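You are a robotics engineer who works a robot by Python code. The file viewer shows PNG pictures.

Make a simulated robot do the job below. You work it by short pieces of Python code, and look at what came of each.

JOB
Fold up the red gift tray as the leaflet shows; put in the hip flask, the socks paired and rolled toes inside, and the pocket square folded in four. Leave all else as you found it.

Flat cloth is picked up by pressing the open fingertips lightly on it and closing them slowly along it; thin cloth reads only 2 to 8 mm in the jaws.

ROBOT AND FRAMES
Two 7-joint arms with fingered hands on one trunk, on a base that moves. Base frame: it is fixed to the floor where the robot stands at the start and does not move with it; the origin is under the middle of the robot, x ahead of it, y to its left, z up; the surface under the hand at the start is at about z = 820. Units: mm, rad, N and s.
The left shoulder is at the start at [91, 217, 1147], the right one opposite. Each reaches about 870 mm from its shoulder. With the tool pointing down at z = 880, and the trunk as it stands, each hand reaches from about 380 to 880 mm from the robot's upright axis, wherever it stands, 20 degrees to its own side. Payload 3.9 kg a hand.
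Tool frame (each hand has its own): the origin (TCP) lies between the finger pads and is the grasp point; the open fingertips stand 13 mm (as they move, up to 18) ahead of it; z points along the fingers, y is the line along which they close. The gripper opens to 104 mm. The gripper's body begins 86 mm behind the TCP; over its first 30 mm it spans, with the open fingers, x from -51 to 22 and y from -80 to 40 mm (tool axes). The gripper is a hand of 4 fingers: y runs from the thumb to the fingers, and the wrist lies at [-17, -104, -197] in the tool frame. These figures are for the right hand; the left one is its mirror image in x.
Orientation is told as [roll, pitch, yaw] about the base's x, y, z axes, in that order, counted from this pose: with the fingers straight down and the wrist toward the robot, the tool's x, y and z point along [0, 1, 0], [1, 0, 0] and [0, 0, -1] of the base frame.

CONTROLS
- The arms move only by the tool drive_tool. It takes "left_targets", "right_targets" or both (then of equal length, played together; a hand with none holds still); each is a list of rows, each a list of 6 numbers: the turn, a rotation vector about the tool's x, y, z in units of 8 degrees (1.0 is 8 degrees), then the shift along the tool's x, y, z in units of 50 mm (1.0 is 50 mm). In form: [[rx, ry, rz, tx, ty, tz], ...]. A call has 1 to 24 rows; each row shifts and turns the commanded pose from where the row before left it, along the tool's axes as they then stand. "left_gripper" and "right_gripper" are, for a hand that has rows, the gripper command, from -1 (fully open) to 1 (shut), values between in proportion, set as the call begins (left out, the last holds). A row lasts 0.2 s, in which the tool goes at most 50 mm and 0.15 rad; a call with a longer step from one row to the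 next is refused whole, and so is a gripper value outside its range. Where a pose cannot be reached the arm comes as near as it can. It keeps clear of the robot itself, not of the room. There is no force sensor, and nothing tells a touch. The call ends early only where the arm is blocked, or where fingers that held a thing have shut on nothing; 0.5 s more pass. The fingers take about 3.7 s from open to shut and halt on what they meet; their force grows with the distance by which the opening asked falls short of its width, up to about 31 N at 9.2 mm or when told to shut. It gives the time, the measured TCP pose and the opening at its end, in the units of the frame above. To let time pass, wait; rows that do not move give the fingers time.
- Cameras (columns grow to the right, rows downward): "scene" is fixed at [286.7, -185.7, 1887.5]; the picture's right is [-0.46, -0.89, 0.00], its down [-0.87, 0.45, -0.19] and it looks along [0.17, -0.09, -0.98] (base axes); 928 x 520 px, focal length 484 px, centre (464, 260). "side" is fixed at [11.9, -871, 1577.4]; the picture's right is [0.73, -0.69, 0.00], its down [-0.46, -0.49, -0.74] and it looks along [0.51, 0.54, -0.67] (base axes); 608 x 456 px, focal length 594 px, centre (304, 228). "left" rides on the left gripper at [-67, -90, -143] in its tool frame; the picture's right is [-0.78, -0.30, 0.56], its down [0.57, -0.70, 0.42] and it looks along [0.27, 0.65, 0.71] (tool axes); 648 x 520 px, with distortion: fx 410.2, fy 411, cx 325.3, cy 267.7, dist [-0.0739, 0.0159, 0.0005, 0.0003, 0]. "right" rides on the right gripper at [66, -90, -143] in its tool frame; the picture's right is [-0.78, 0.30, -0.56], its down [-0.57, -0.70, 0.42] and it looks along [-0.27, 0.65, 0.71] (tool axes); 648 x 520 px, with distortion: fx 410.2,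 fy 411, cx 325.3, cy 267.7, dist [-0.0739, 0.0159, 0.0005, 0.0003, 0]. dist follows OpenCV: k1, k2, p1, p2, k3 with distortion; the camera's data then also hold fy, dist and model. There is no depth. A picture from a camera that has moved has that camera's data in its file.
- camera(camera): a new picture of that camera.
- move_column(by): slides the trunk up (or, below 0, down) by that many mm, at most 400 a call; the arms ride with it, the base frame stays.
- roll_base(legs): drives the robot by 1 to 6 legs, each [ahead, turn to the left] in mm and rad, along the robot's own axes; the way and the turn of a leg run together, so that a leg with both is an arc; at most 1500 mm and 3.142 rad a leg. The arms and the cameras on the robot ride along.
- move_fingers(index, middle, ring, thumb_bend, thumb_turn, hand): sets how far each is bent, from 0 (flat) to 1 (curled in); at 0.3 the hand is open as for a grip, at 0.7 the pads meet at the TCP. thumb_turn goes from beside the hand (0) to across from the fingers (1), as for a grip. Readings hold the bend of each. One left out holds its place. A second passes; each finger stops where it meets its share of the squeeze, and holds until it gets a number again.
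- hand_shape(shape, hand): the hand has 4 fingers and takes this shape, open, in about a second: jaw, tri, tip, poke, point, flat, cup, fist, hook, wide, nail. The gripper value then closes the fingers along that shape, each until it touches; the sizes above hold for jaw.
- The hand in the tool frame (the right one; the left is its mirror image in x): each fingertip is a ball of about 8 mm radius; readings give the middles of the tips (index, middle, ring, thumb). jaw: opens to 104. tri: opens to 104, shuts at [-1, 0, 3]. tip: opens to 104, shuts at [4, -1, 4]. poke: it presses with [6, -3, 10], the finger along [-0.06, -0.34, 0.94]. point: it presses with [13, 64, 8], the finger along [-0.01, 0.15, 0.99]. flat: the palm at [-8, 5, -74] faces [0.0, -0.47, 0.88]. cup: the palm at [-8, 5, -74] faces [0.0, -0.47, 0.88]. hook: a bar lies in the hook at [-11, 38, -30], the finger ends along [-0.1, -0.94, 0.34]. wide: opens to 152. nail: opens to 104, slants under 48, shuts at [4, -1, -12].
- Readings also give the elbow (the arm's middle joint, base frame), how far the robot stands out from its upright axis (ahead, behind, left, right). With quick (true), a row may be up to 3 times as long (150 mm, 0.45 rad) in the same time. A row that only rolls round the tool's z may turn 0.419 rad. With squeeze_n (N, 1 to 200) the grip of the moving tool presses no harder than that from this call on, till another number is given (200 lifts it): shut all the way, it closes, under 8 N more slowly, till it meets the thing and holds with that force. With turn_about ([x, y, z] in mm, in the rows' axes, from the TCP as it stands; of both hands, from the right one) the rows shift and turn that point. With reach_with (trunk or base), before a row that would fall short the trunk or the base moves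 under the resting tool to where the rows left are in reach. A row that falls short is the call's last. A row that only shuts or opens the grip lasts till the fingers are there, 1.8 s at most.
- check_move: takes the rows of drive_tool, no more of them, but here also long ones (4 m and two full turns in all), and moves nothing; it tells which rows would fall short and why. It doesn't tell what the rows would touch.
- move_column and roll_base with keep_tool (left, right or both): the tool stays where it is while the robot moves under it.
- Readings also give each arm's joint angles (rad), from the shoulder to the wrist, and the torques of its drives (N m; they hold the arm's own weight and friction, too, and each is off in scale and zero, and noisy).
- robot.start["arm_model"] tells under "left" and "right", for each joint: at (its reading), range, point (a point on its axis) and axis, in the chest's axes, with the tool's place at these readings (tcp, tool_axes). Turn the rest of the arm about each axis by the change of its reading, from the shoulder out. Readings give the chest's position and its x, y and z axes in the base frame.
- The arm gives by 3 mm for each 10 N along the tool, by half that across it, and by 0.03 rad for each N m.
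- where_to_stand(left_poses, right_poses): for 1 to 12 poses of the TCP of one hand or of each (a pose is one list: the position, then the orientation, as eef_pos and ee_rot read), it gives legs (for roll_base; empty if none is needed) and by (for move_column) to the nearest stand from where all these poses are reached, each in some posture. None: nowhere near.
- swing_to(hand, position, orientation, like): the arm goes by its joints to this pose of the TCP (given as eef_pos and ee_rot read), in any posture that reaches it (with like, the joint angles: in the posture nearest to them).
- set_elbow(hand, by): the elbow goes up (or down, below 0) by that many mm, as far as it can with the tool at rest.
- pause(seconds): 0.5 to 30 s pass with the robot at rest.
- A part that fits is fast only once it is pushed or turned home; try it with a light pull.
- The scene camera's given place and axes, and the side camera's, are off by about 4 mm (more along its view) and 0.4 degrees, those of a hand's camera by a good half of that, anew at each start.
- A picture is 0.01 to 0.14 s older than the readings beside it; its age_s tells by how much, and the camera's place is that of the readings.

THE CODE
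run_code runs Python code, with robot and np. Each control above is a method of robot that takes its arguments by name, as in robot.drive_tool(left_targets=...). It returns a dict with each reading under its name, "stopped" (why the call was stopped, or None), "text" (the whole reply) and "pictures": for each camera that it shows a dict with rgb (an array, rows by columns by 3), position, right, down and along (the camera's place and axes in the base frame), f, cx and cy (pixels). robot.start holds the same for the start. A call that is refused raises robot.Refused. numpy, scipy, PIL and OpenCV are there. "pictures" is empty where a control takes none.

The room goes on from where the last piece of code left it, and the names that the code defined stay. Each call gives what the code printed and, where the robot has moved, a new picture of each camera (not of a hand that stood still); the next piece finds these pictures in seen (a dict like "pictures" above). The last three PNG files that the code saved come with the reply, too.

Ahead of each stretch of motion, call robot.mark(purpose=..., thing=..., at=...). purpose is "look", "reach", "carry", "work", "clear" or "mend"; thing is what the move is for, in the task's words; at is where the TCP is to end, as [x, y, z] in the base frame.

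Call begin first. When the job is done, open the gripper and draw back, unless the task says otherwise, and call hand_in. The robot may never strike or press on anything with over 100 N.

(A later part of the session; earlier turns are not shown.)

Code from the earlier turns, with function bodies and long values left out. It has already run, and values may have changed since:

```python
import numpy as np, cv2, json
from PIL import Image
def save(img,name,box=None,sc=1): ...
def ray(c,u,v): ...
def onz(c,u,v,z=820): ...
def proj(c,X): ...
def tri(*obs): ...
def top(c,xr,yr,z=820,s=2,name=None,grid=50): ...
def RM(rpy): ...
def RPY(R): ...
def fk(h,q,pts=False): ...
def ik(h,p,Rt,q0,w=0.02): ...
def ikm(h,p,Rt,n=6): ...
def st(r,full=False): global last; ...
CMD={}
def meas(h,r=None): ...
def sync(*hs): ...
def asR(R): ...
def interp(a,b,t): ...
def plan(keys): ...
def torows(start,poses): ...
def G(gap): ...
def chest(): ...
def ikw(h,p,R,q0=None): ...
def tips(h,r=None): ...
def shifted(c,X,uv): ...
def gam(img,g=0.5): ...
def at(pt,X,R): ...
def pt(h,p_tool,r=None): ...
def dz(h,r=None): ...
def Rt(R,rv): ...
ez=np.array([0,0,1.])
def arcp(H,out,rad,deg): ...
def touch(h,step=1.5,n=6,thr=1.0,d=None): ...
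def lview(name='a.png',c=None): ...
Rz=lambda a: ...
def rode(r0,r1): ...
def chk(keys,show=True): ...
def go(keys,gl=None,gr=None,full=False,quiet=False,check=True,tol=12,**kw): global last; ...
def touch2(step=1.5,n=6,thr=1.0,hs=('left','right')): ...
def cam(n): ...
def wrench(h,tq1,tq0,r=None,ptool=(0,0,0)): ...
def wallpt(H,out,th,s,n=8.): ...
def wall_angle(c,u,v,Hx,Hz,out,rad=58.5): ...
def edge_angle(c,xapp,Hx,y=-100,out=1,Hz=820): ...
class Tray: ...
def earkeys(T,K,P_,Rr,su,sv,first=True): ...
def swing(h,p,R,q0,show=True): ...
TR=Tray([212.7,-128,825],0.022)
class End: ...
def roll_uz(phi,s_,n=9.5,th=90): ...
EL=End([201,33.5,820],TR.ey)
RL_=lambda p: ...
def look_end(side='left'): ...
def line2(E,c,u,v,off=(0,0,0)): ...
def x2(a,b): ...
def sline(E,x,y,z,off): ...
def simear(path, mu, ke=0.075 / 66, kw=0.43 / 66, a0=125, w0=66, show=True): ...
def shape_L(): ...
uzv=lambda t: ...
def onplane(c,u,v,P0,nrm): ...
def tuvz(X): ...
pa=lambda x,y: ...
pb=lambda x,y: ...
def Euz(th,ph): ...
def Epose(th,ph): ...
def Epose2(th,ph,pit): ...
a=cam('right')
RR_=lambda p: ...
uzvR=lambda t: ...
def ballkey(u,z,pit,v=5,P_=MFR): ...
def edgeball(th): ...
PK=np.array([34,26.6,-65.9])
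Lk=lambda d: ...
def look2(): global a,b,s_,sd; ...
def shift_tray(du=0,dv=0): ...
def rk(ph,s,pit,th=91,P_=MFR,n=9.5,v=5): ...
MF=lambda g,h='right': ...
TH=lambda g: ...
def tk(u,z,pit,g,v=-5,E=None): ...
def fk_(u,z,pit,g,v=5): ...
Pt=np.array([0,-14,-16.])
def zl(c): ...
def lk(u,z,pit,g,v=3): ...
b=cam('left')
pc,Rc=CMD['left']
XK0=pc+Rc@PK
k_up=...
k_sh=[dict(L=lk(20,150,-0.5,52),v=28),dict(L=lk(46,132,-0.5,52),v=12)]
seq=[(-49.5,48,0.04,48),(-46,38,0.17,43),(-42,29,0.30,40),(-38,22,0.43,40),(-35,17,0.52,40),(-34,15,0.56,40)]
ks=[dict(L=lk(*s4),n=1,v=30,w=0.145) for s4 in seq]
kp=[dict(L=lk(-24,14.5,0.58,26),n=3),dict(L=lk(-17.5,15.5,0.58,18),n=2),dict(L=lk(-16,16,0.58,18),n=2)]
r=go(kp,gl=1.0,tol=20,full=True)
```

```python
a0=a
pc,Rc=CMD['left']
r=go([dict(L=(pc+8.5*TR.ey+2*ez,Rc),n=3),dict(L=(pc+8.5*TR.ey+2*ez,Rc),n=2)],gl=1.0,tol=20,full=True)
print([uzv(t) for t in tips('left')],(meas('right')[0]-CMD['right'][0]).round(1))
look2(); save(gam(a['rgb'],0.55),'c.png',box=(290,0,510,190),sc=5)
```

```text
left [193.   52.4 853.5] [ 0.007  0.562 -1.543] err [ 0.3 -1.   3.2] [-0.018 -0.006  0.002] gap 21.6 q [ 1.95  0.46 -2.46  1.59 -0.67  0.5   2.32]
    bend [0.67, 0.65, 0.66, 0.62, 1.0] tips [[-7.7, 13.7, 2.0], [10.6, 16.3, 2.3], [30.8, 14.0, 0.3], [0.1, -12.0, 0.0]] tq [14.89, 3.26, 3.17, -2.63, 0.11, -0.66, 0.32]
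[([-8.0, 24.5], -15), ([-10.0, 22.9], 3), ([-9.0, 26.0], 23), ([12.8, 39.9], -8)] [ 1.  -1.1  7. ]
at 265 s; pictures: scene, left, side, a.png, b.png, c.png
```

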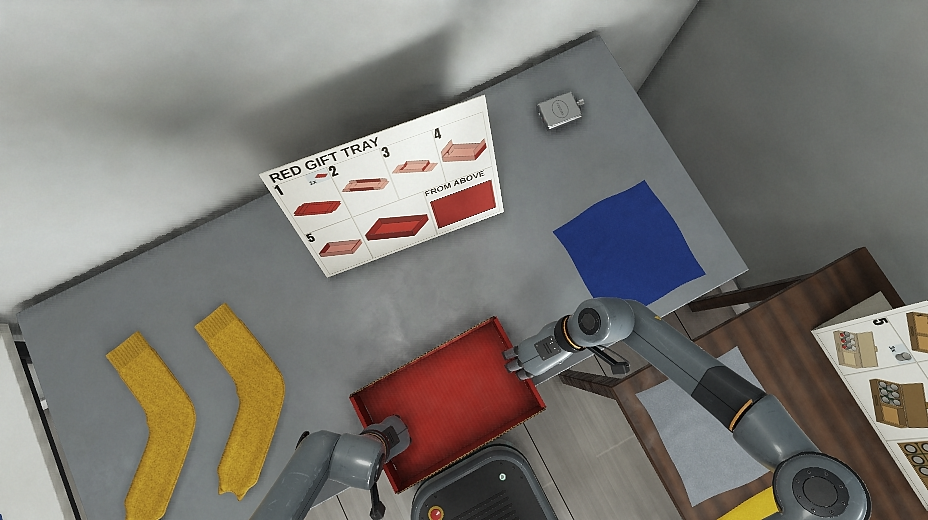

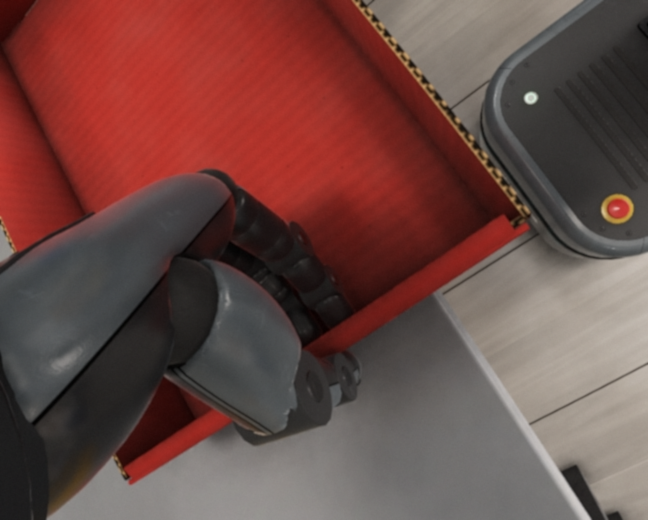

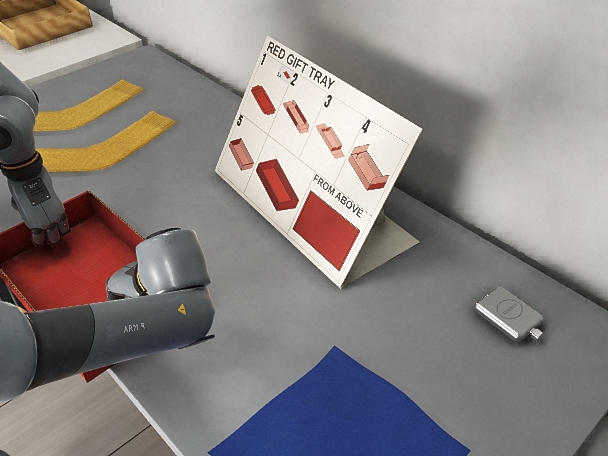

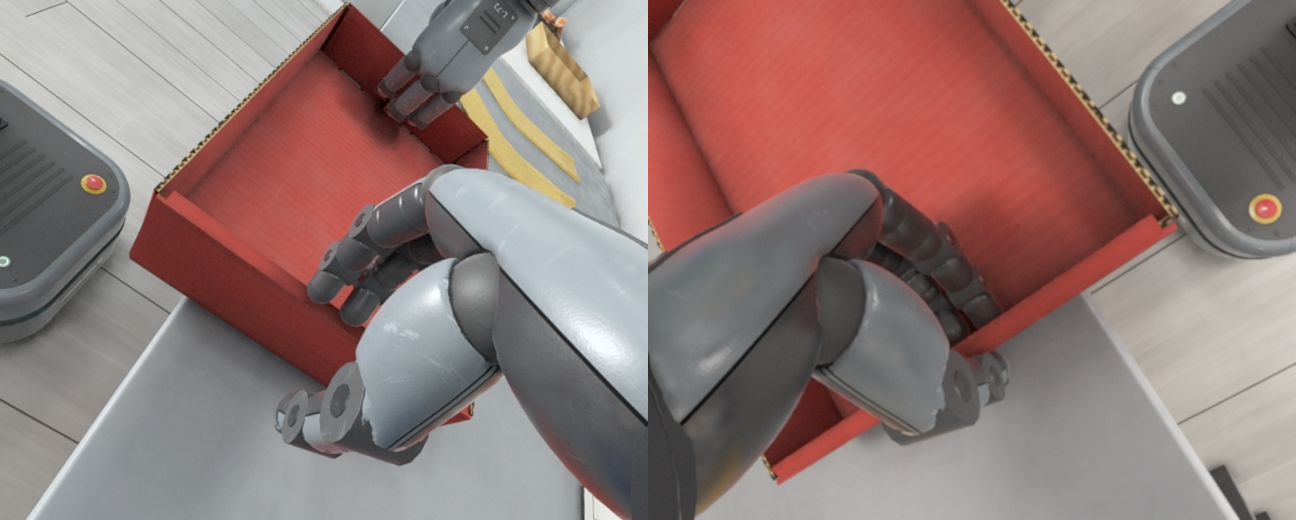

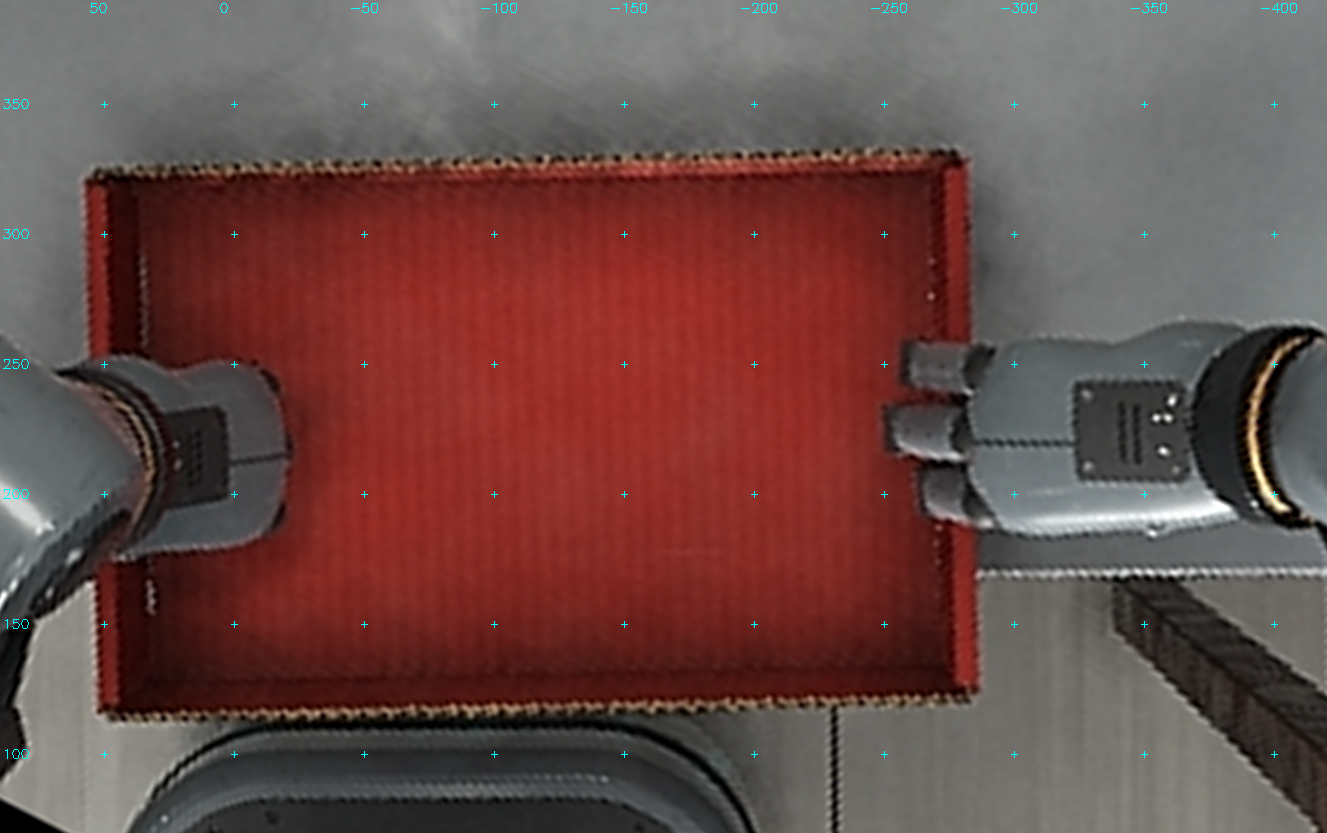

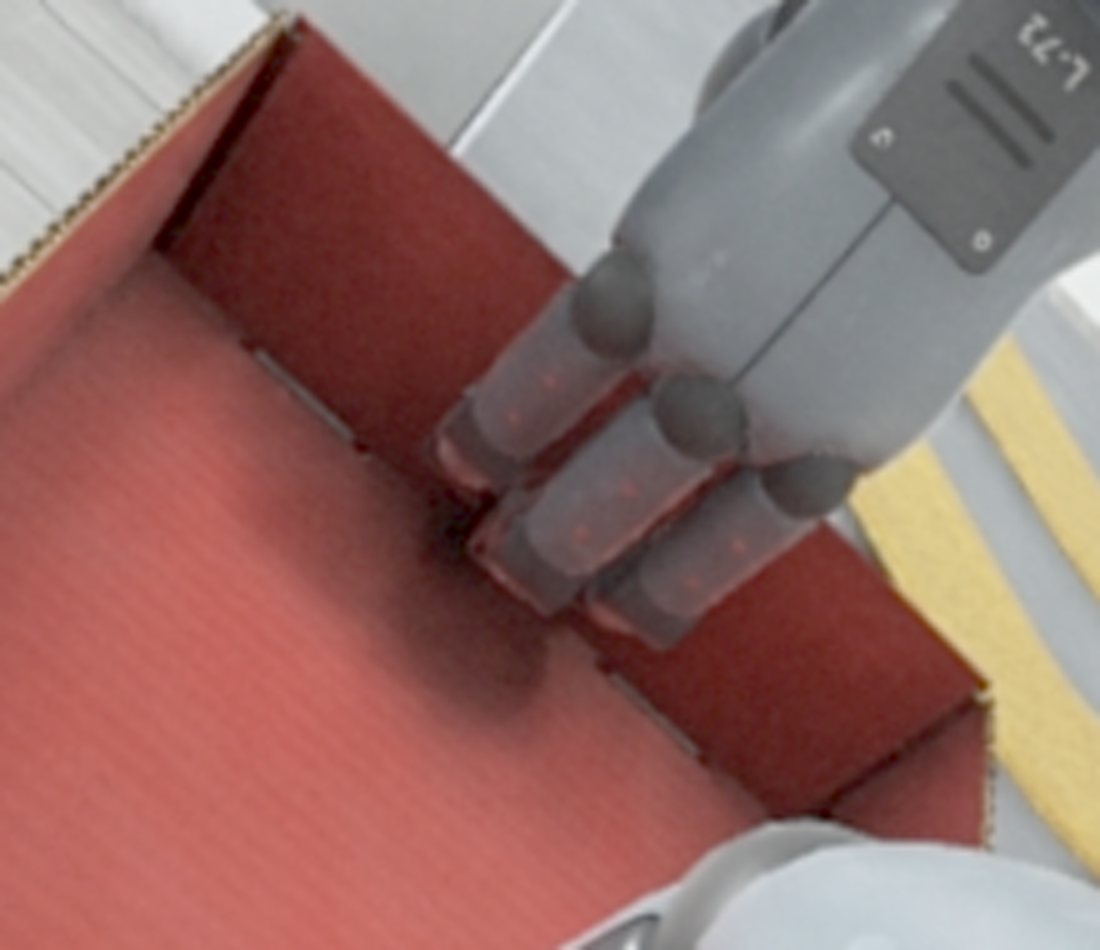

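```python
pc,Rc=CMD['left']; Xt=pc+Rc@Pt
kk=at(Pt,Xt-3.5*ez,Rt(Rc,[0.07,0,0]))
r=go([dict(L=kk,n=3)],tol=20,full=True)
a1=cam('right')
pm,Rm=meas('left')
robot.mark(purpose='clear',thing='red gift tray, left inner wall',at=(pm+[0,0,5]).round(0).tolist())
r=go([dict(L=(pm-1.5*TR.ey-1.5*ez,RL_(0.6)),n=2),dict(L=(pm-3*TR.ey+4*ez,RL_(0.55)),n=2)],gl=G(44),tol=20,full=True)
print([uzv(t) for t in tips('left')])
look2()
def zr(c): return cv2.resize(gam(c['rgb'],0.5)[35:115,310:390],None,fx=6,fy=6,interpolation=cv2.INTER_CUBIC)
Image.fromarray(np.hstack([zr(a1),zr(a)])).save('c.png')
```

```text
left [192.9  51.4 852.9] [ 0.007  0.614 -1.546] err [ 0.3 -3.5  6.3] [-0.036 -0.006 -0.001] gap 23.1 q [ 1.94  0.44 -2.42  1.55 -0.76  0.58  2.41]
    bend [0.67, 0.65, 0.66, 0.61, 1.0] tips [[-7.7, 13.7, 2.0], [10.6, 16.3, 2.3], [31.0, 12.2, -0.9], [0.2, -14.1, -0.5]] tq [12.03, 2.37, 0.85, -2.16, -0.55, -0.59, 0.3]
left [192.2  48.2 855.6] [-0.002  0.55  -1.552] err [-0.8 -0.2 -1.3] [-0.     0.002 -0.002] gap 40.9 q [ 1.89  0.52 -2.35  1.57 -0.84  0.58  2.42]
    bend [0.54, 0.54, 0.54, 0.57, 1.0] tips [[-8.6, 28.3, 3.4], [10.8, 29.3, 2.7], [32.5, 29.6, -0.2], [0.2, -30.8, 1.8]] tq [17.99, 4.27, 5.14, -3.34, 0.65, -0.07, 0.29]
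[([-23.9, 17.9], -17), ([-25.2, 18.0], 2), ([-27.0, 20.2], 24), ([25.6, 50.2], -8)]
at 267 s; pictures: scene, left, side, a.png, b.png, c.png
```

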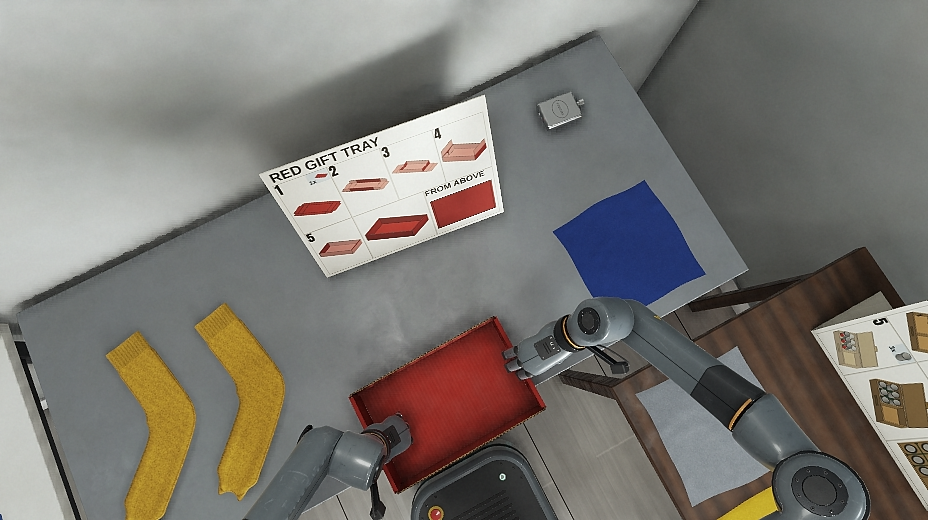

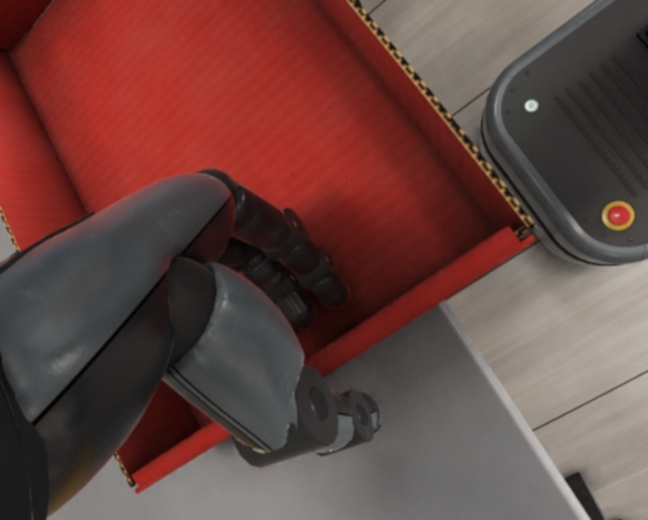

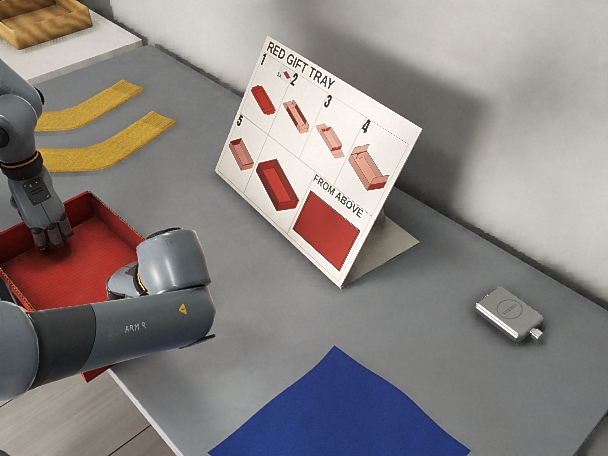

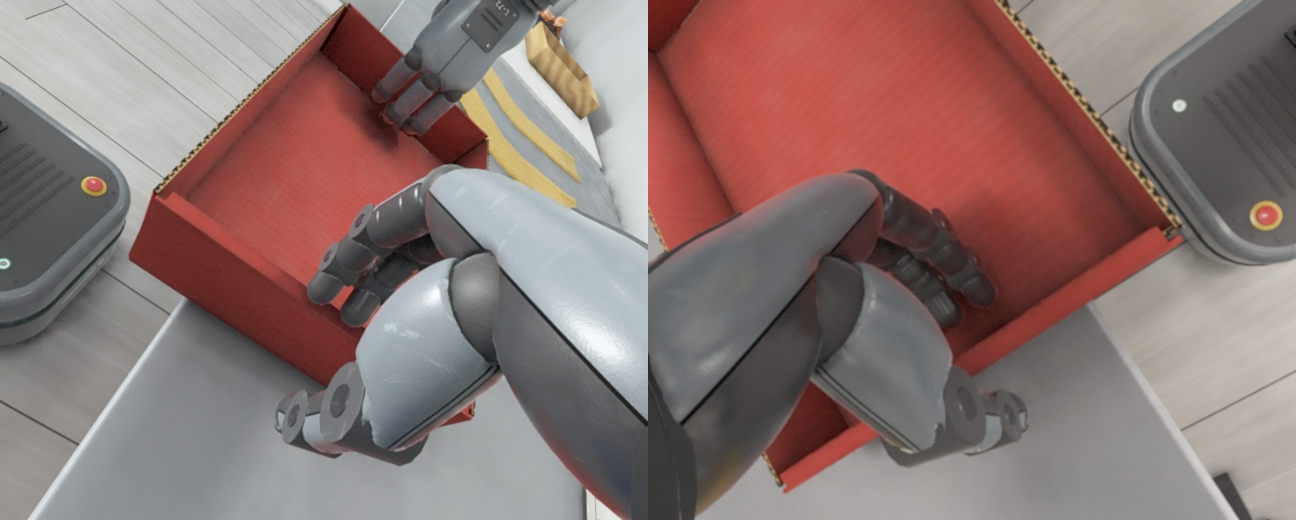

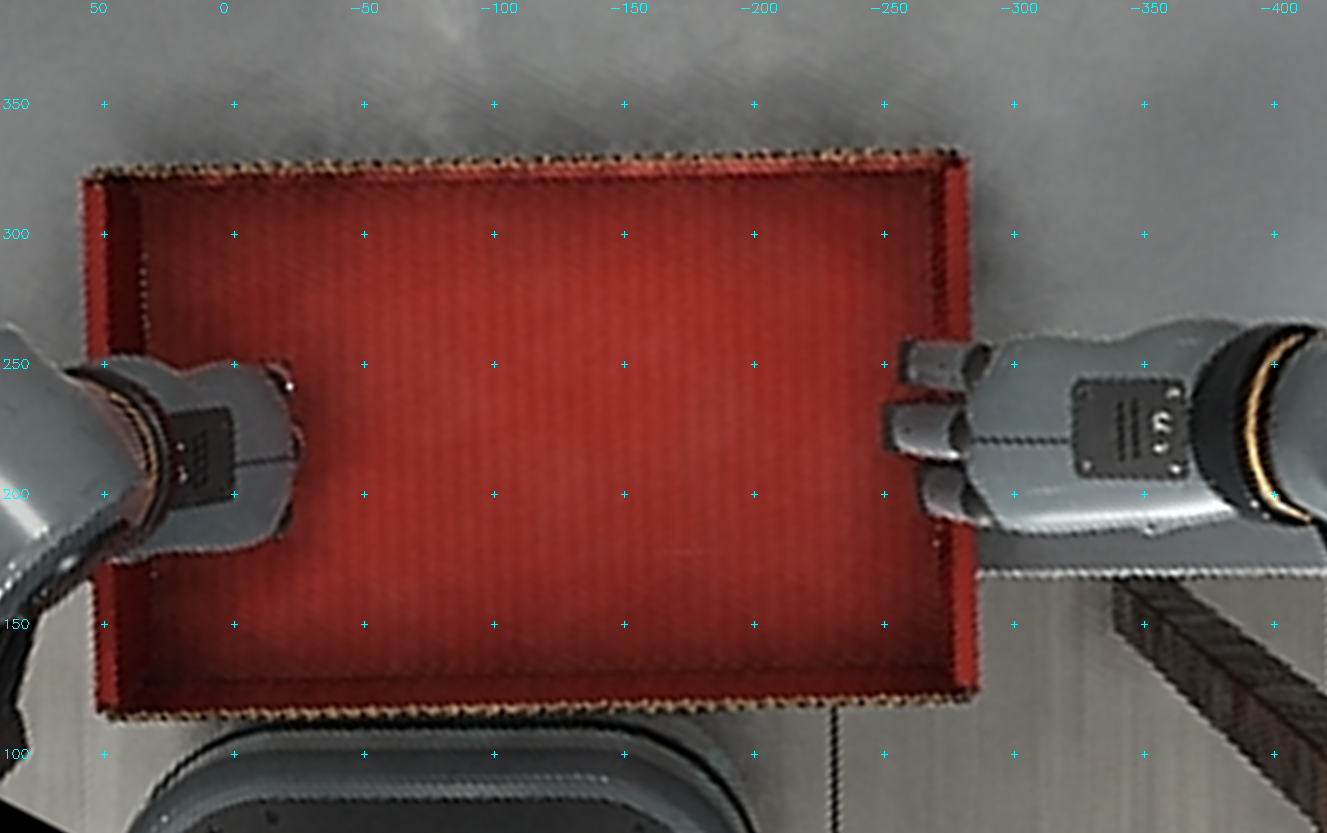

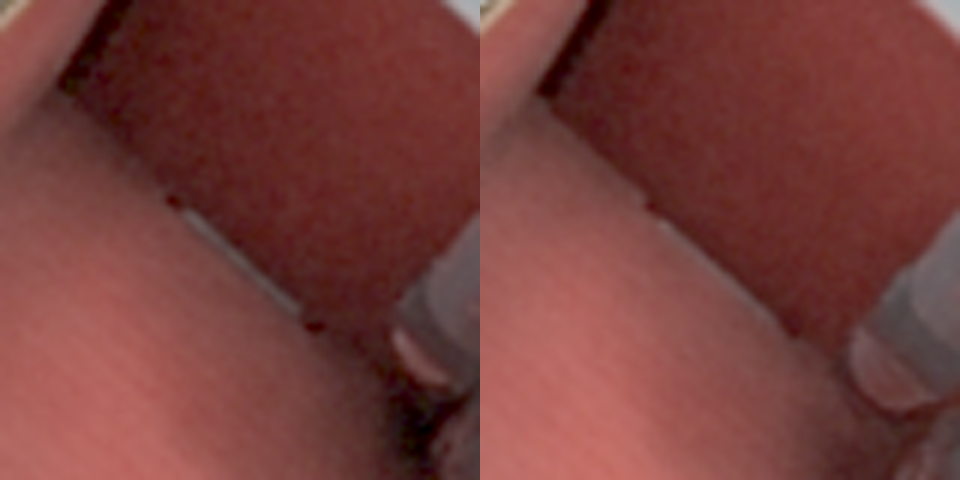

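```python
print('strip',[uzv(onz(b,*uv,820+61)) for uv in ((445,302),(430,277),(350,362),(338,339))])
uS=np.mean([EL.uz(onz(b,*uv,881))[0] for uv in ((445,302),(430,277),(350,362),(338,339))]); print(uS)
save(gam(b['rgb'],0.6),'a.png',box=(280,190,560,420),sc=4)
```

```text
strip [([7.5, 61.0], -63), ([-2.3, 61.0], -64), ([6.9, 61.0], -22), ([-2.4, 61.0], -23)]
2.4250000000000003
at 267 s; pictures: a.png
```

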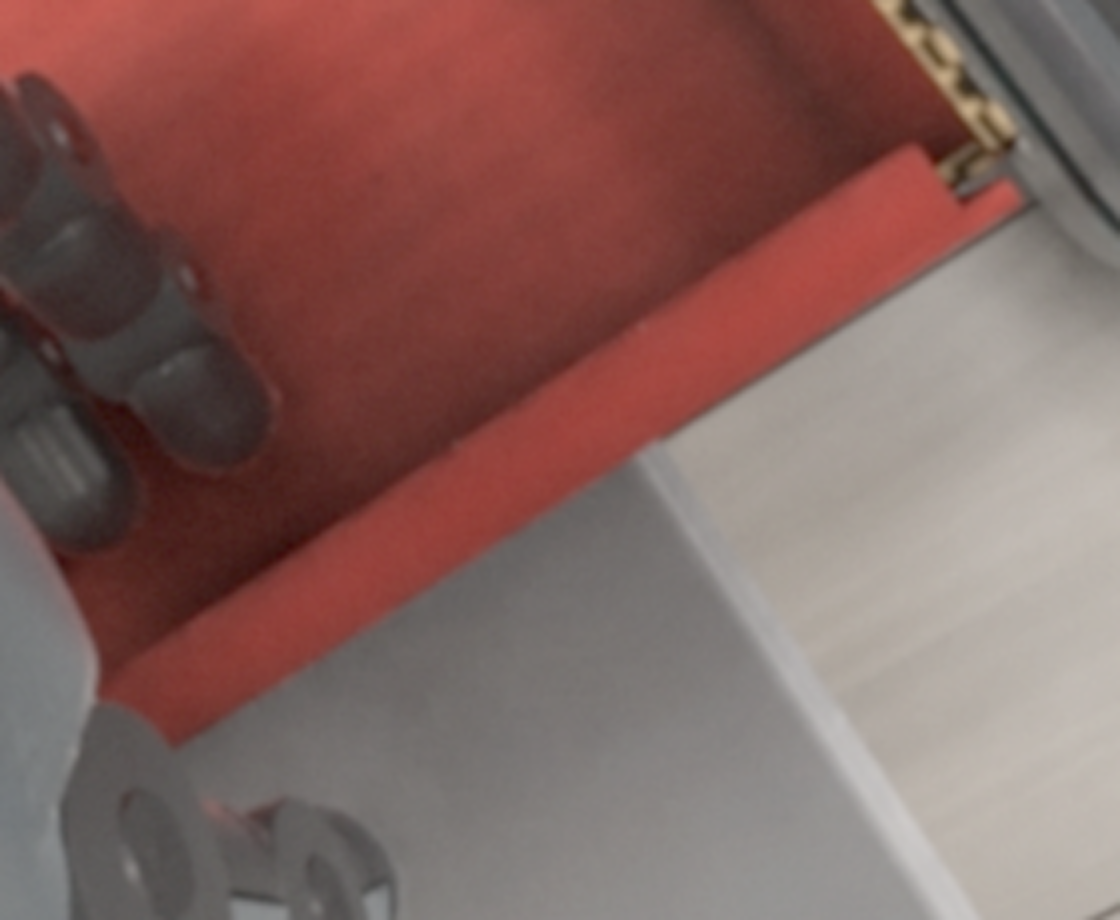

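```python
ks=[dict(L=lk(-23,48,0.42,44),v=30),dict(L=lk(-18,77,0.24,44),v=28),dict(L=lk(0,80,0.08,44),v=20),dict(L=lk(0,75,0.08,44),v=8)]
robot.mark(purpose='work',thing='red gift tray, top of the left end wall',at=lk(0,62,0.08,44)[0].round(0).tolist())
r=go(ks,tol=20,full=True)
print([uzv(t) for t in tips('left')])
b=r['pictures']['left']; im=gam(b['rgb'],0.6).copy()
for uu in (-5,0,5):
    P_=proj(b,np.array([EL.P(uu,61,v_) for v_ in (-100,-60,-20)])); cv2.polylines(im,[np.round(P_*16).astype(np.int32)],False,(0,255,255) if uu else (255,255,0),1,cv2.LINE_AA,4)
save(im,'a.png',box=(280,150,580,420),sc=3.6)
```

```text
left [191.3  77.7 900.6] [ 0.005  0.08  -1.55 ] err [-0.8 -0.7 -0.9] [ 0.    -0.005 -0.002] gap 44.5 q [ 1.6   1.1  -2.08  1.81 -0.72  0.49  1.89]
    bend [0.53, 0.53, 0.54, 0.51, 1.0] tips [[-8.8, 29.2, 3.6], [10.6, 29.9, 4.0], [31.9, 30.3, 0.0], [0.2, -30.8, 1.8]] tq [17.47, 3.04, 7.0, -1.17, 0.77, -0.32, 0.36]
[([-0.9, 74.6], -18), ([-1.6, 74.3], 2), ([-2.3, 78.3], 23), ([58.7, 81.3], -8)]
Traceback (most recent call last):
  File "code101", line 5, in <module>
    b=r['pictures']['left']; im=gam(b['rgb'],0.6).copy()
      ~~~~~~~~~~~~~^^^^^^^^
KeyError: 'left'
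at 269 s; pictures: scene, left, side
```

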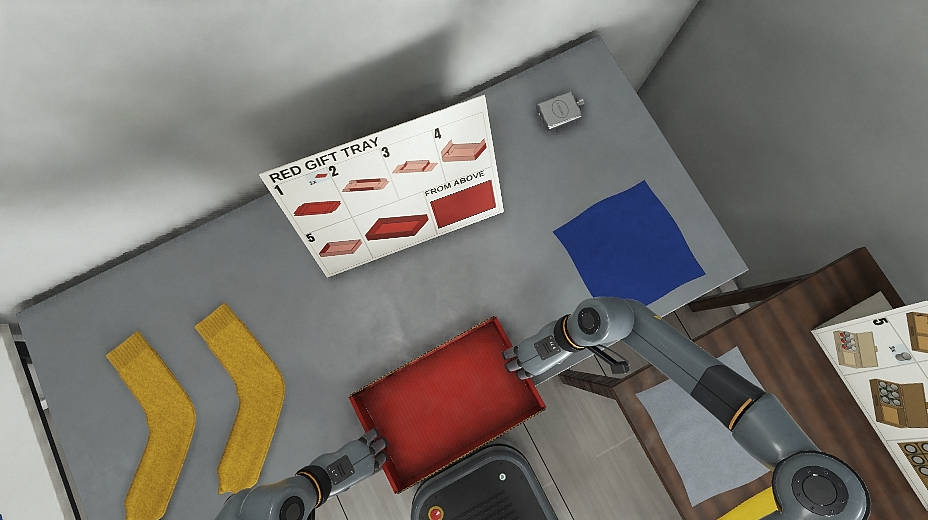

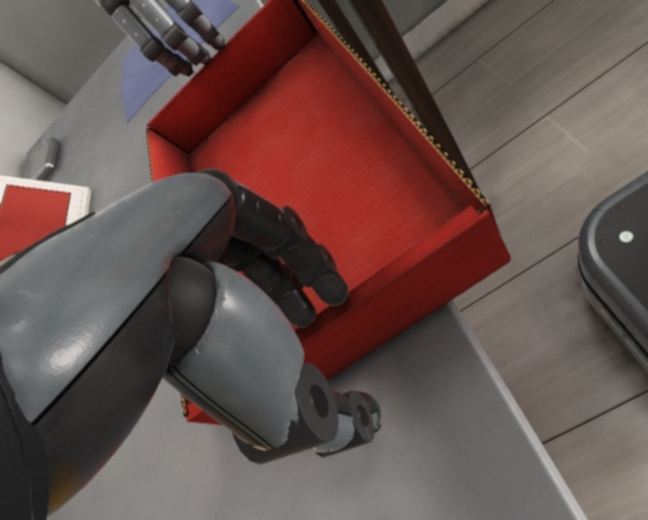

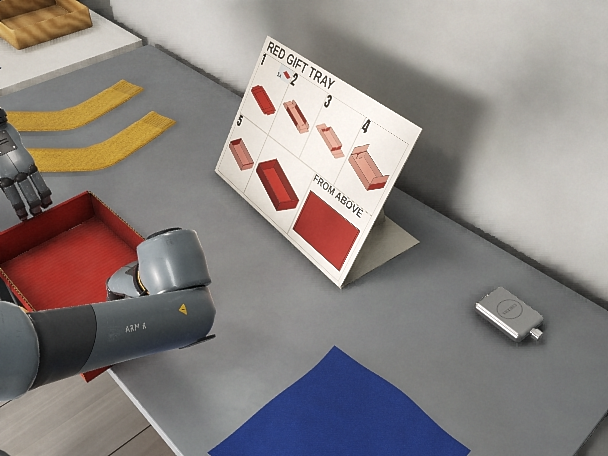

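```python
b=seen['left']; im=gam(b['rgb'],0.6).copy()
im=cv2.resize(im[150:420,280:580],None,fx=3.6,fy=3.6,interpolation=cv2.INTER_CUBIC)
for uu in (-5,0,5):
    P_=(proj(b,np.array([EL.P(uu,60,v_) for v_ in (-100,-60,-20)]))+0.5-[280,150])*3.6; cv2.polylines(im,[np.round(P_).astype(np.int32)],False,(0,255,255) if uu else (255,255,0),1,cv2.LINE_AA)
Image.fromarray(im).save('a.png')
print('bottom corner',uzv(onz(b,511,259,819.5)),'top corner', uzv(onz(b,490,208,880)))
```

```text
bottom corner ([3.0, -0.5], -98) top corner ([3.9, 60.0], -100)
at 269 s; pictures: a.png
```

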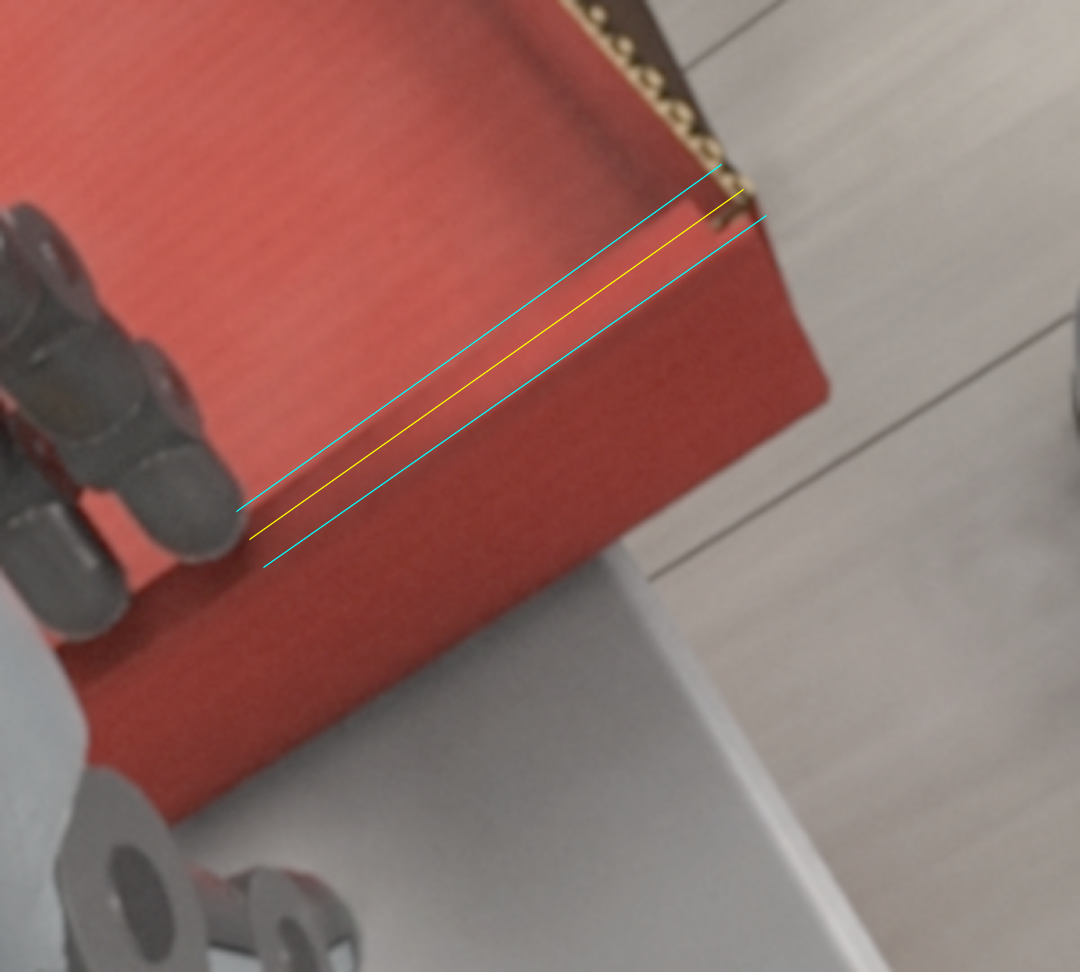

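```python
a0=cam('right')
r=go([dict(L=lk(0,68,0.08,44),v=7),dict(L=lk(0,57,0.08,44),v=4)],tol=20,full=True)
print([uzv(t) for t in tips('left')])
a=cam('right'); Image.fromarray(np.hstack([zr(a0),zr(a)])).save('c.png'); save(gam(a['rgb'],0.55),'a.png',box=(290,0,510,190),sc=5)
```

```text
left [191.5  74.1 894.3] [-0.002  0.056 -1.552] err [-0.6 -4.3 10.8] [-0.024  0.002 -0.003] gap 43.0 q [ 1.55  1.09 -2.05  1.79 -0.7   0.49  1.85]
    bend [0.56, 0.54, 0.54, 0.51, 1.0] tips [[-8.8, 26.3, 2.4], [11.0, 29.1, 4.3], [31.9, 30.3, 0.0], [0.2, -30.8, 1.8]] tq [8.84, 1.95, -0.24, -2.22, -1.62, -0.36, -0.04]
[([-1.8, 70.4], -17), ([-4.5, 68.4], 2), ([-6.0, 72.5], 23), ([55.2, 74.2], -8)]
at 270 s; pictures: scene, left, side, c.png, a.png
```

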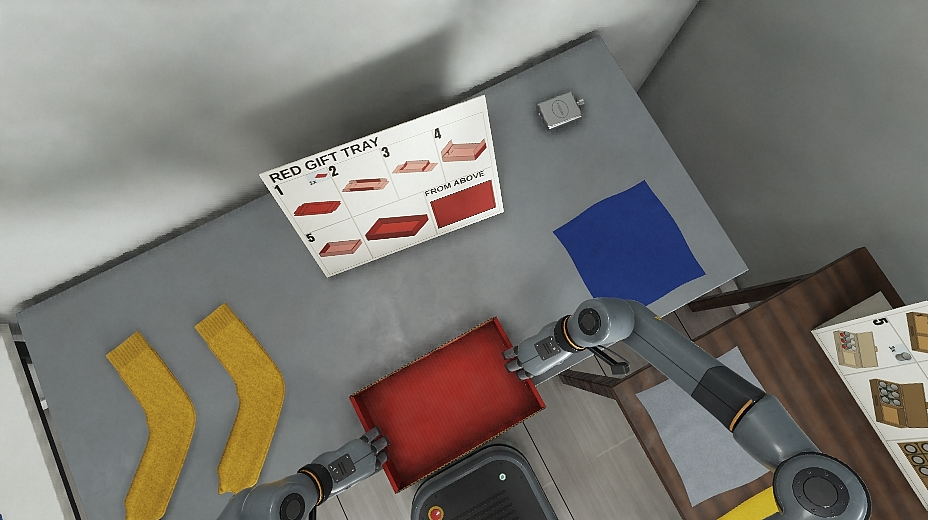

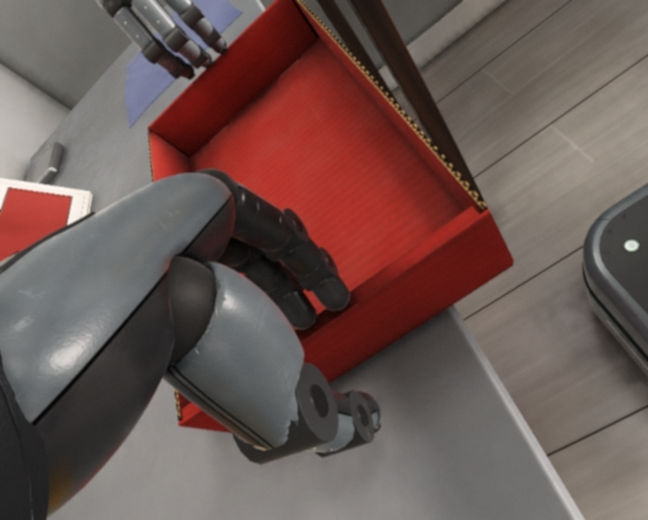

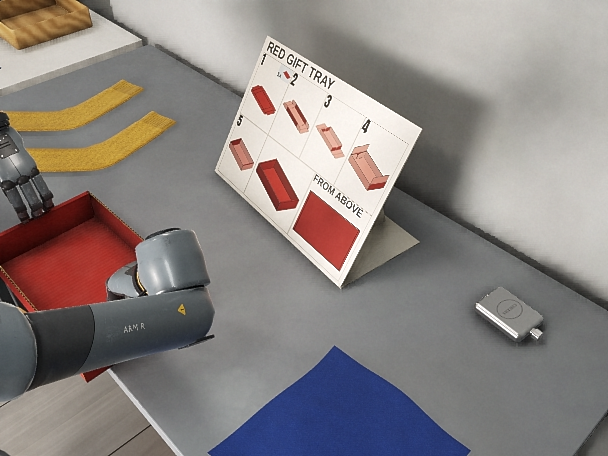

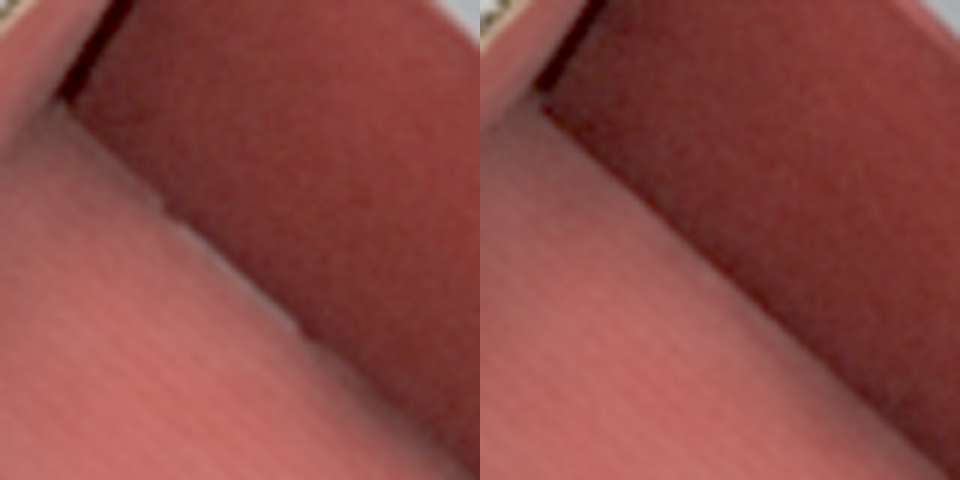

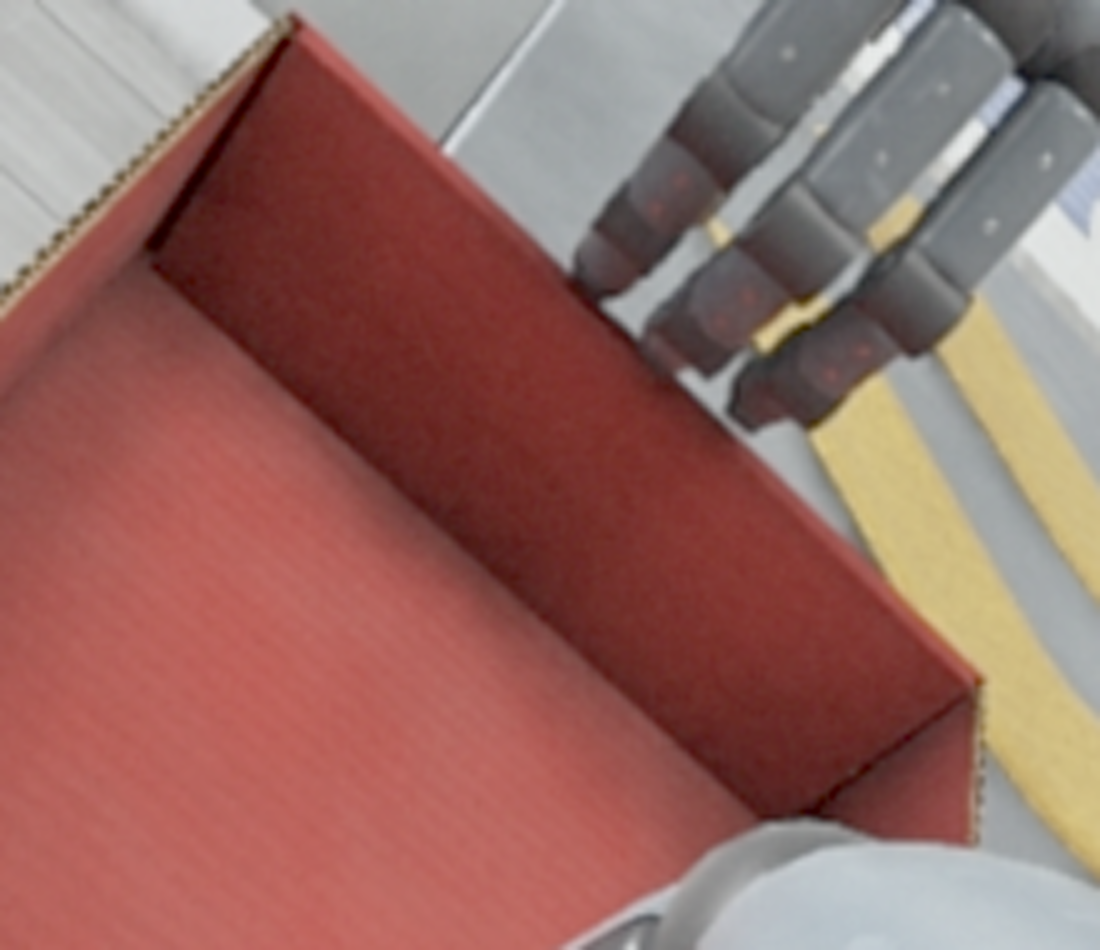

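```python
b0=seen['left']
ks=[dict(L=lk(0,78,0.08,44),R=fk_(-4.8,68.5,0,44),v=8),dict(R=fk_(-7.3,68,0,44),n=1)]
r=go(ks,tol=20,full=True)
a=cam('right'); b1=cam('left'); print([uzvR(t) for t in tips('right')])
Image.fromarray(np.hstack([zr(a0),zr(a)])).save('c.png'); save(gam(a['rgb'],0.55),'a.png',box=(290,0,510,190),sc=5)
save(gam(b1['rgb'],0.55),'b.png',box=(130,0,350,190),sc=5)
```

```text
left [191.9  78.2 902.9] [-0.002  0.08  -1.552] err [-0.2 -0.2 -1.6] [-0.     0.002 -0.003] gap 45.6 q [ 1.61  1.11 -2.08  1.82 -0.72  0.5   1.9 ]
    bend [0.53, 0.53, 0.54, 0.51, 1.0] tips [[-9.8, 30.6, 3.9], [11.3, 31.1, 3.7], [31.9, 30.3, 0.0], [0.2, -30.8, 1.8]] tq [17.02, 3.69, 7.42, -0.84, 0.78, -0.23, 0.31]
right [ 211.7 -302.2  897.8] [0.002 0.    1.592] err [ 1.1 -0.4 -0.2] [-0.     0.002 -0.001] gap 44.3 q [ 1.08  1.51 -1.64  1.57 -0.62  0.96  1.3 ]
    bend [0.53, 0.53, 0.54, 0.52, 1.0] tips [[9.4, 29.1, 4.4], [-10.8, 29.9, 4.4], [-31.0, 28.4, 0.4], [0.1, -31.3, 3.7]] tq [9.18, 7.36, 6.05, -1.19, 0.98, 0.54, 0.12]
[([-7.0, 67.6], -14), ([-7.7, 67.6], 6), ([-6.3, 71.5], 26), ([53.4, 68.3], -5)]
at 272 s; pictures: scene, left, side, c.png, a.png, b.png
```

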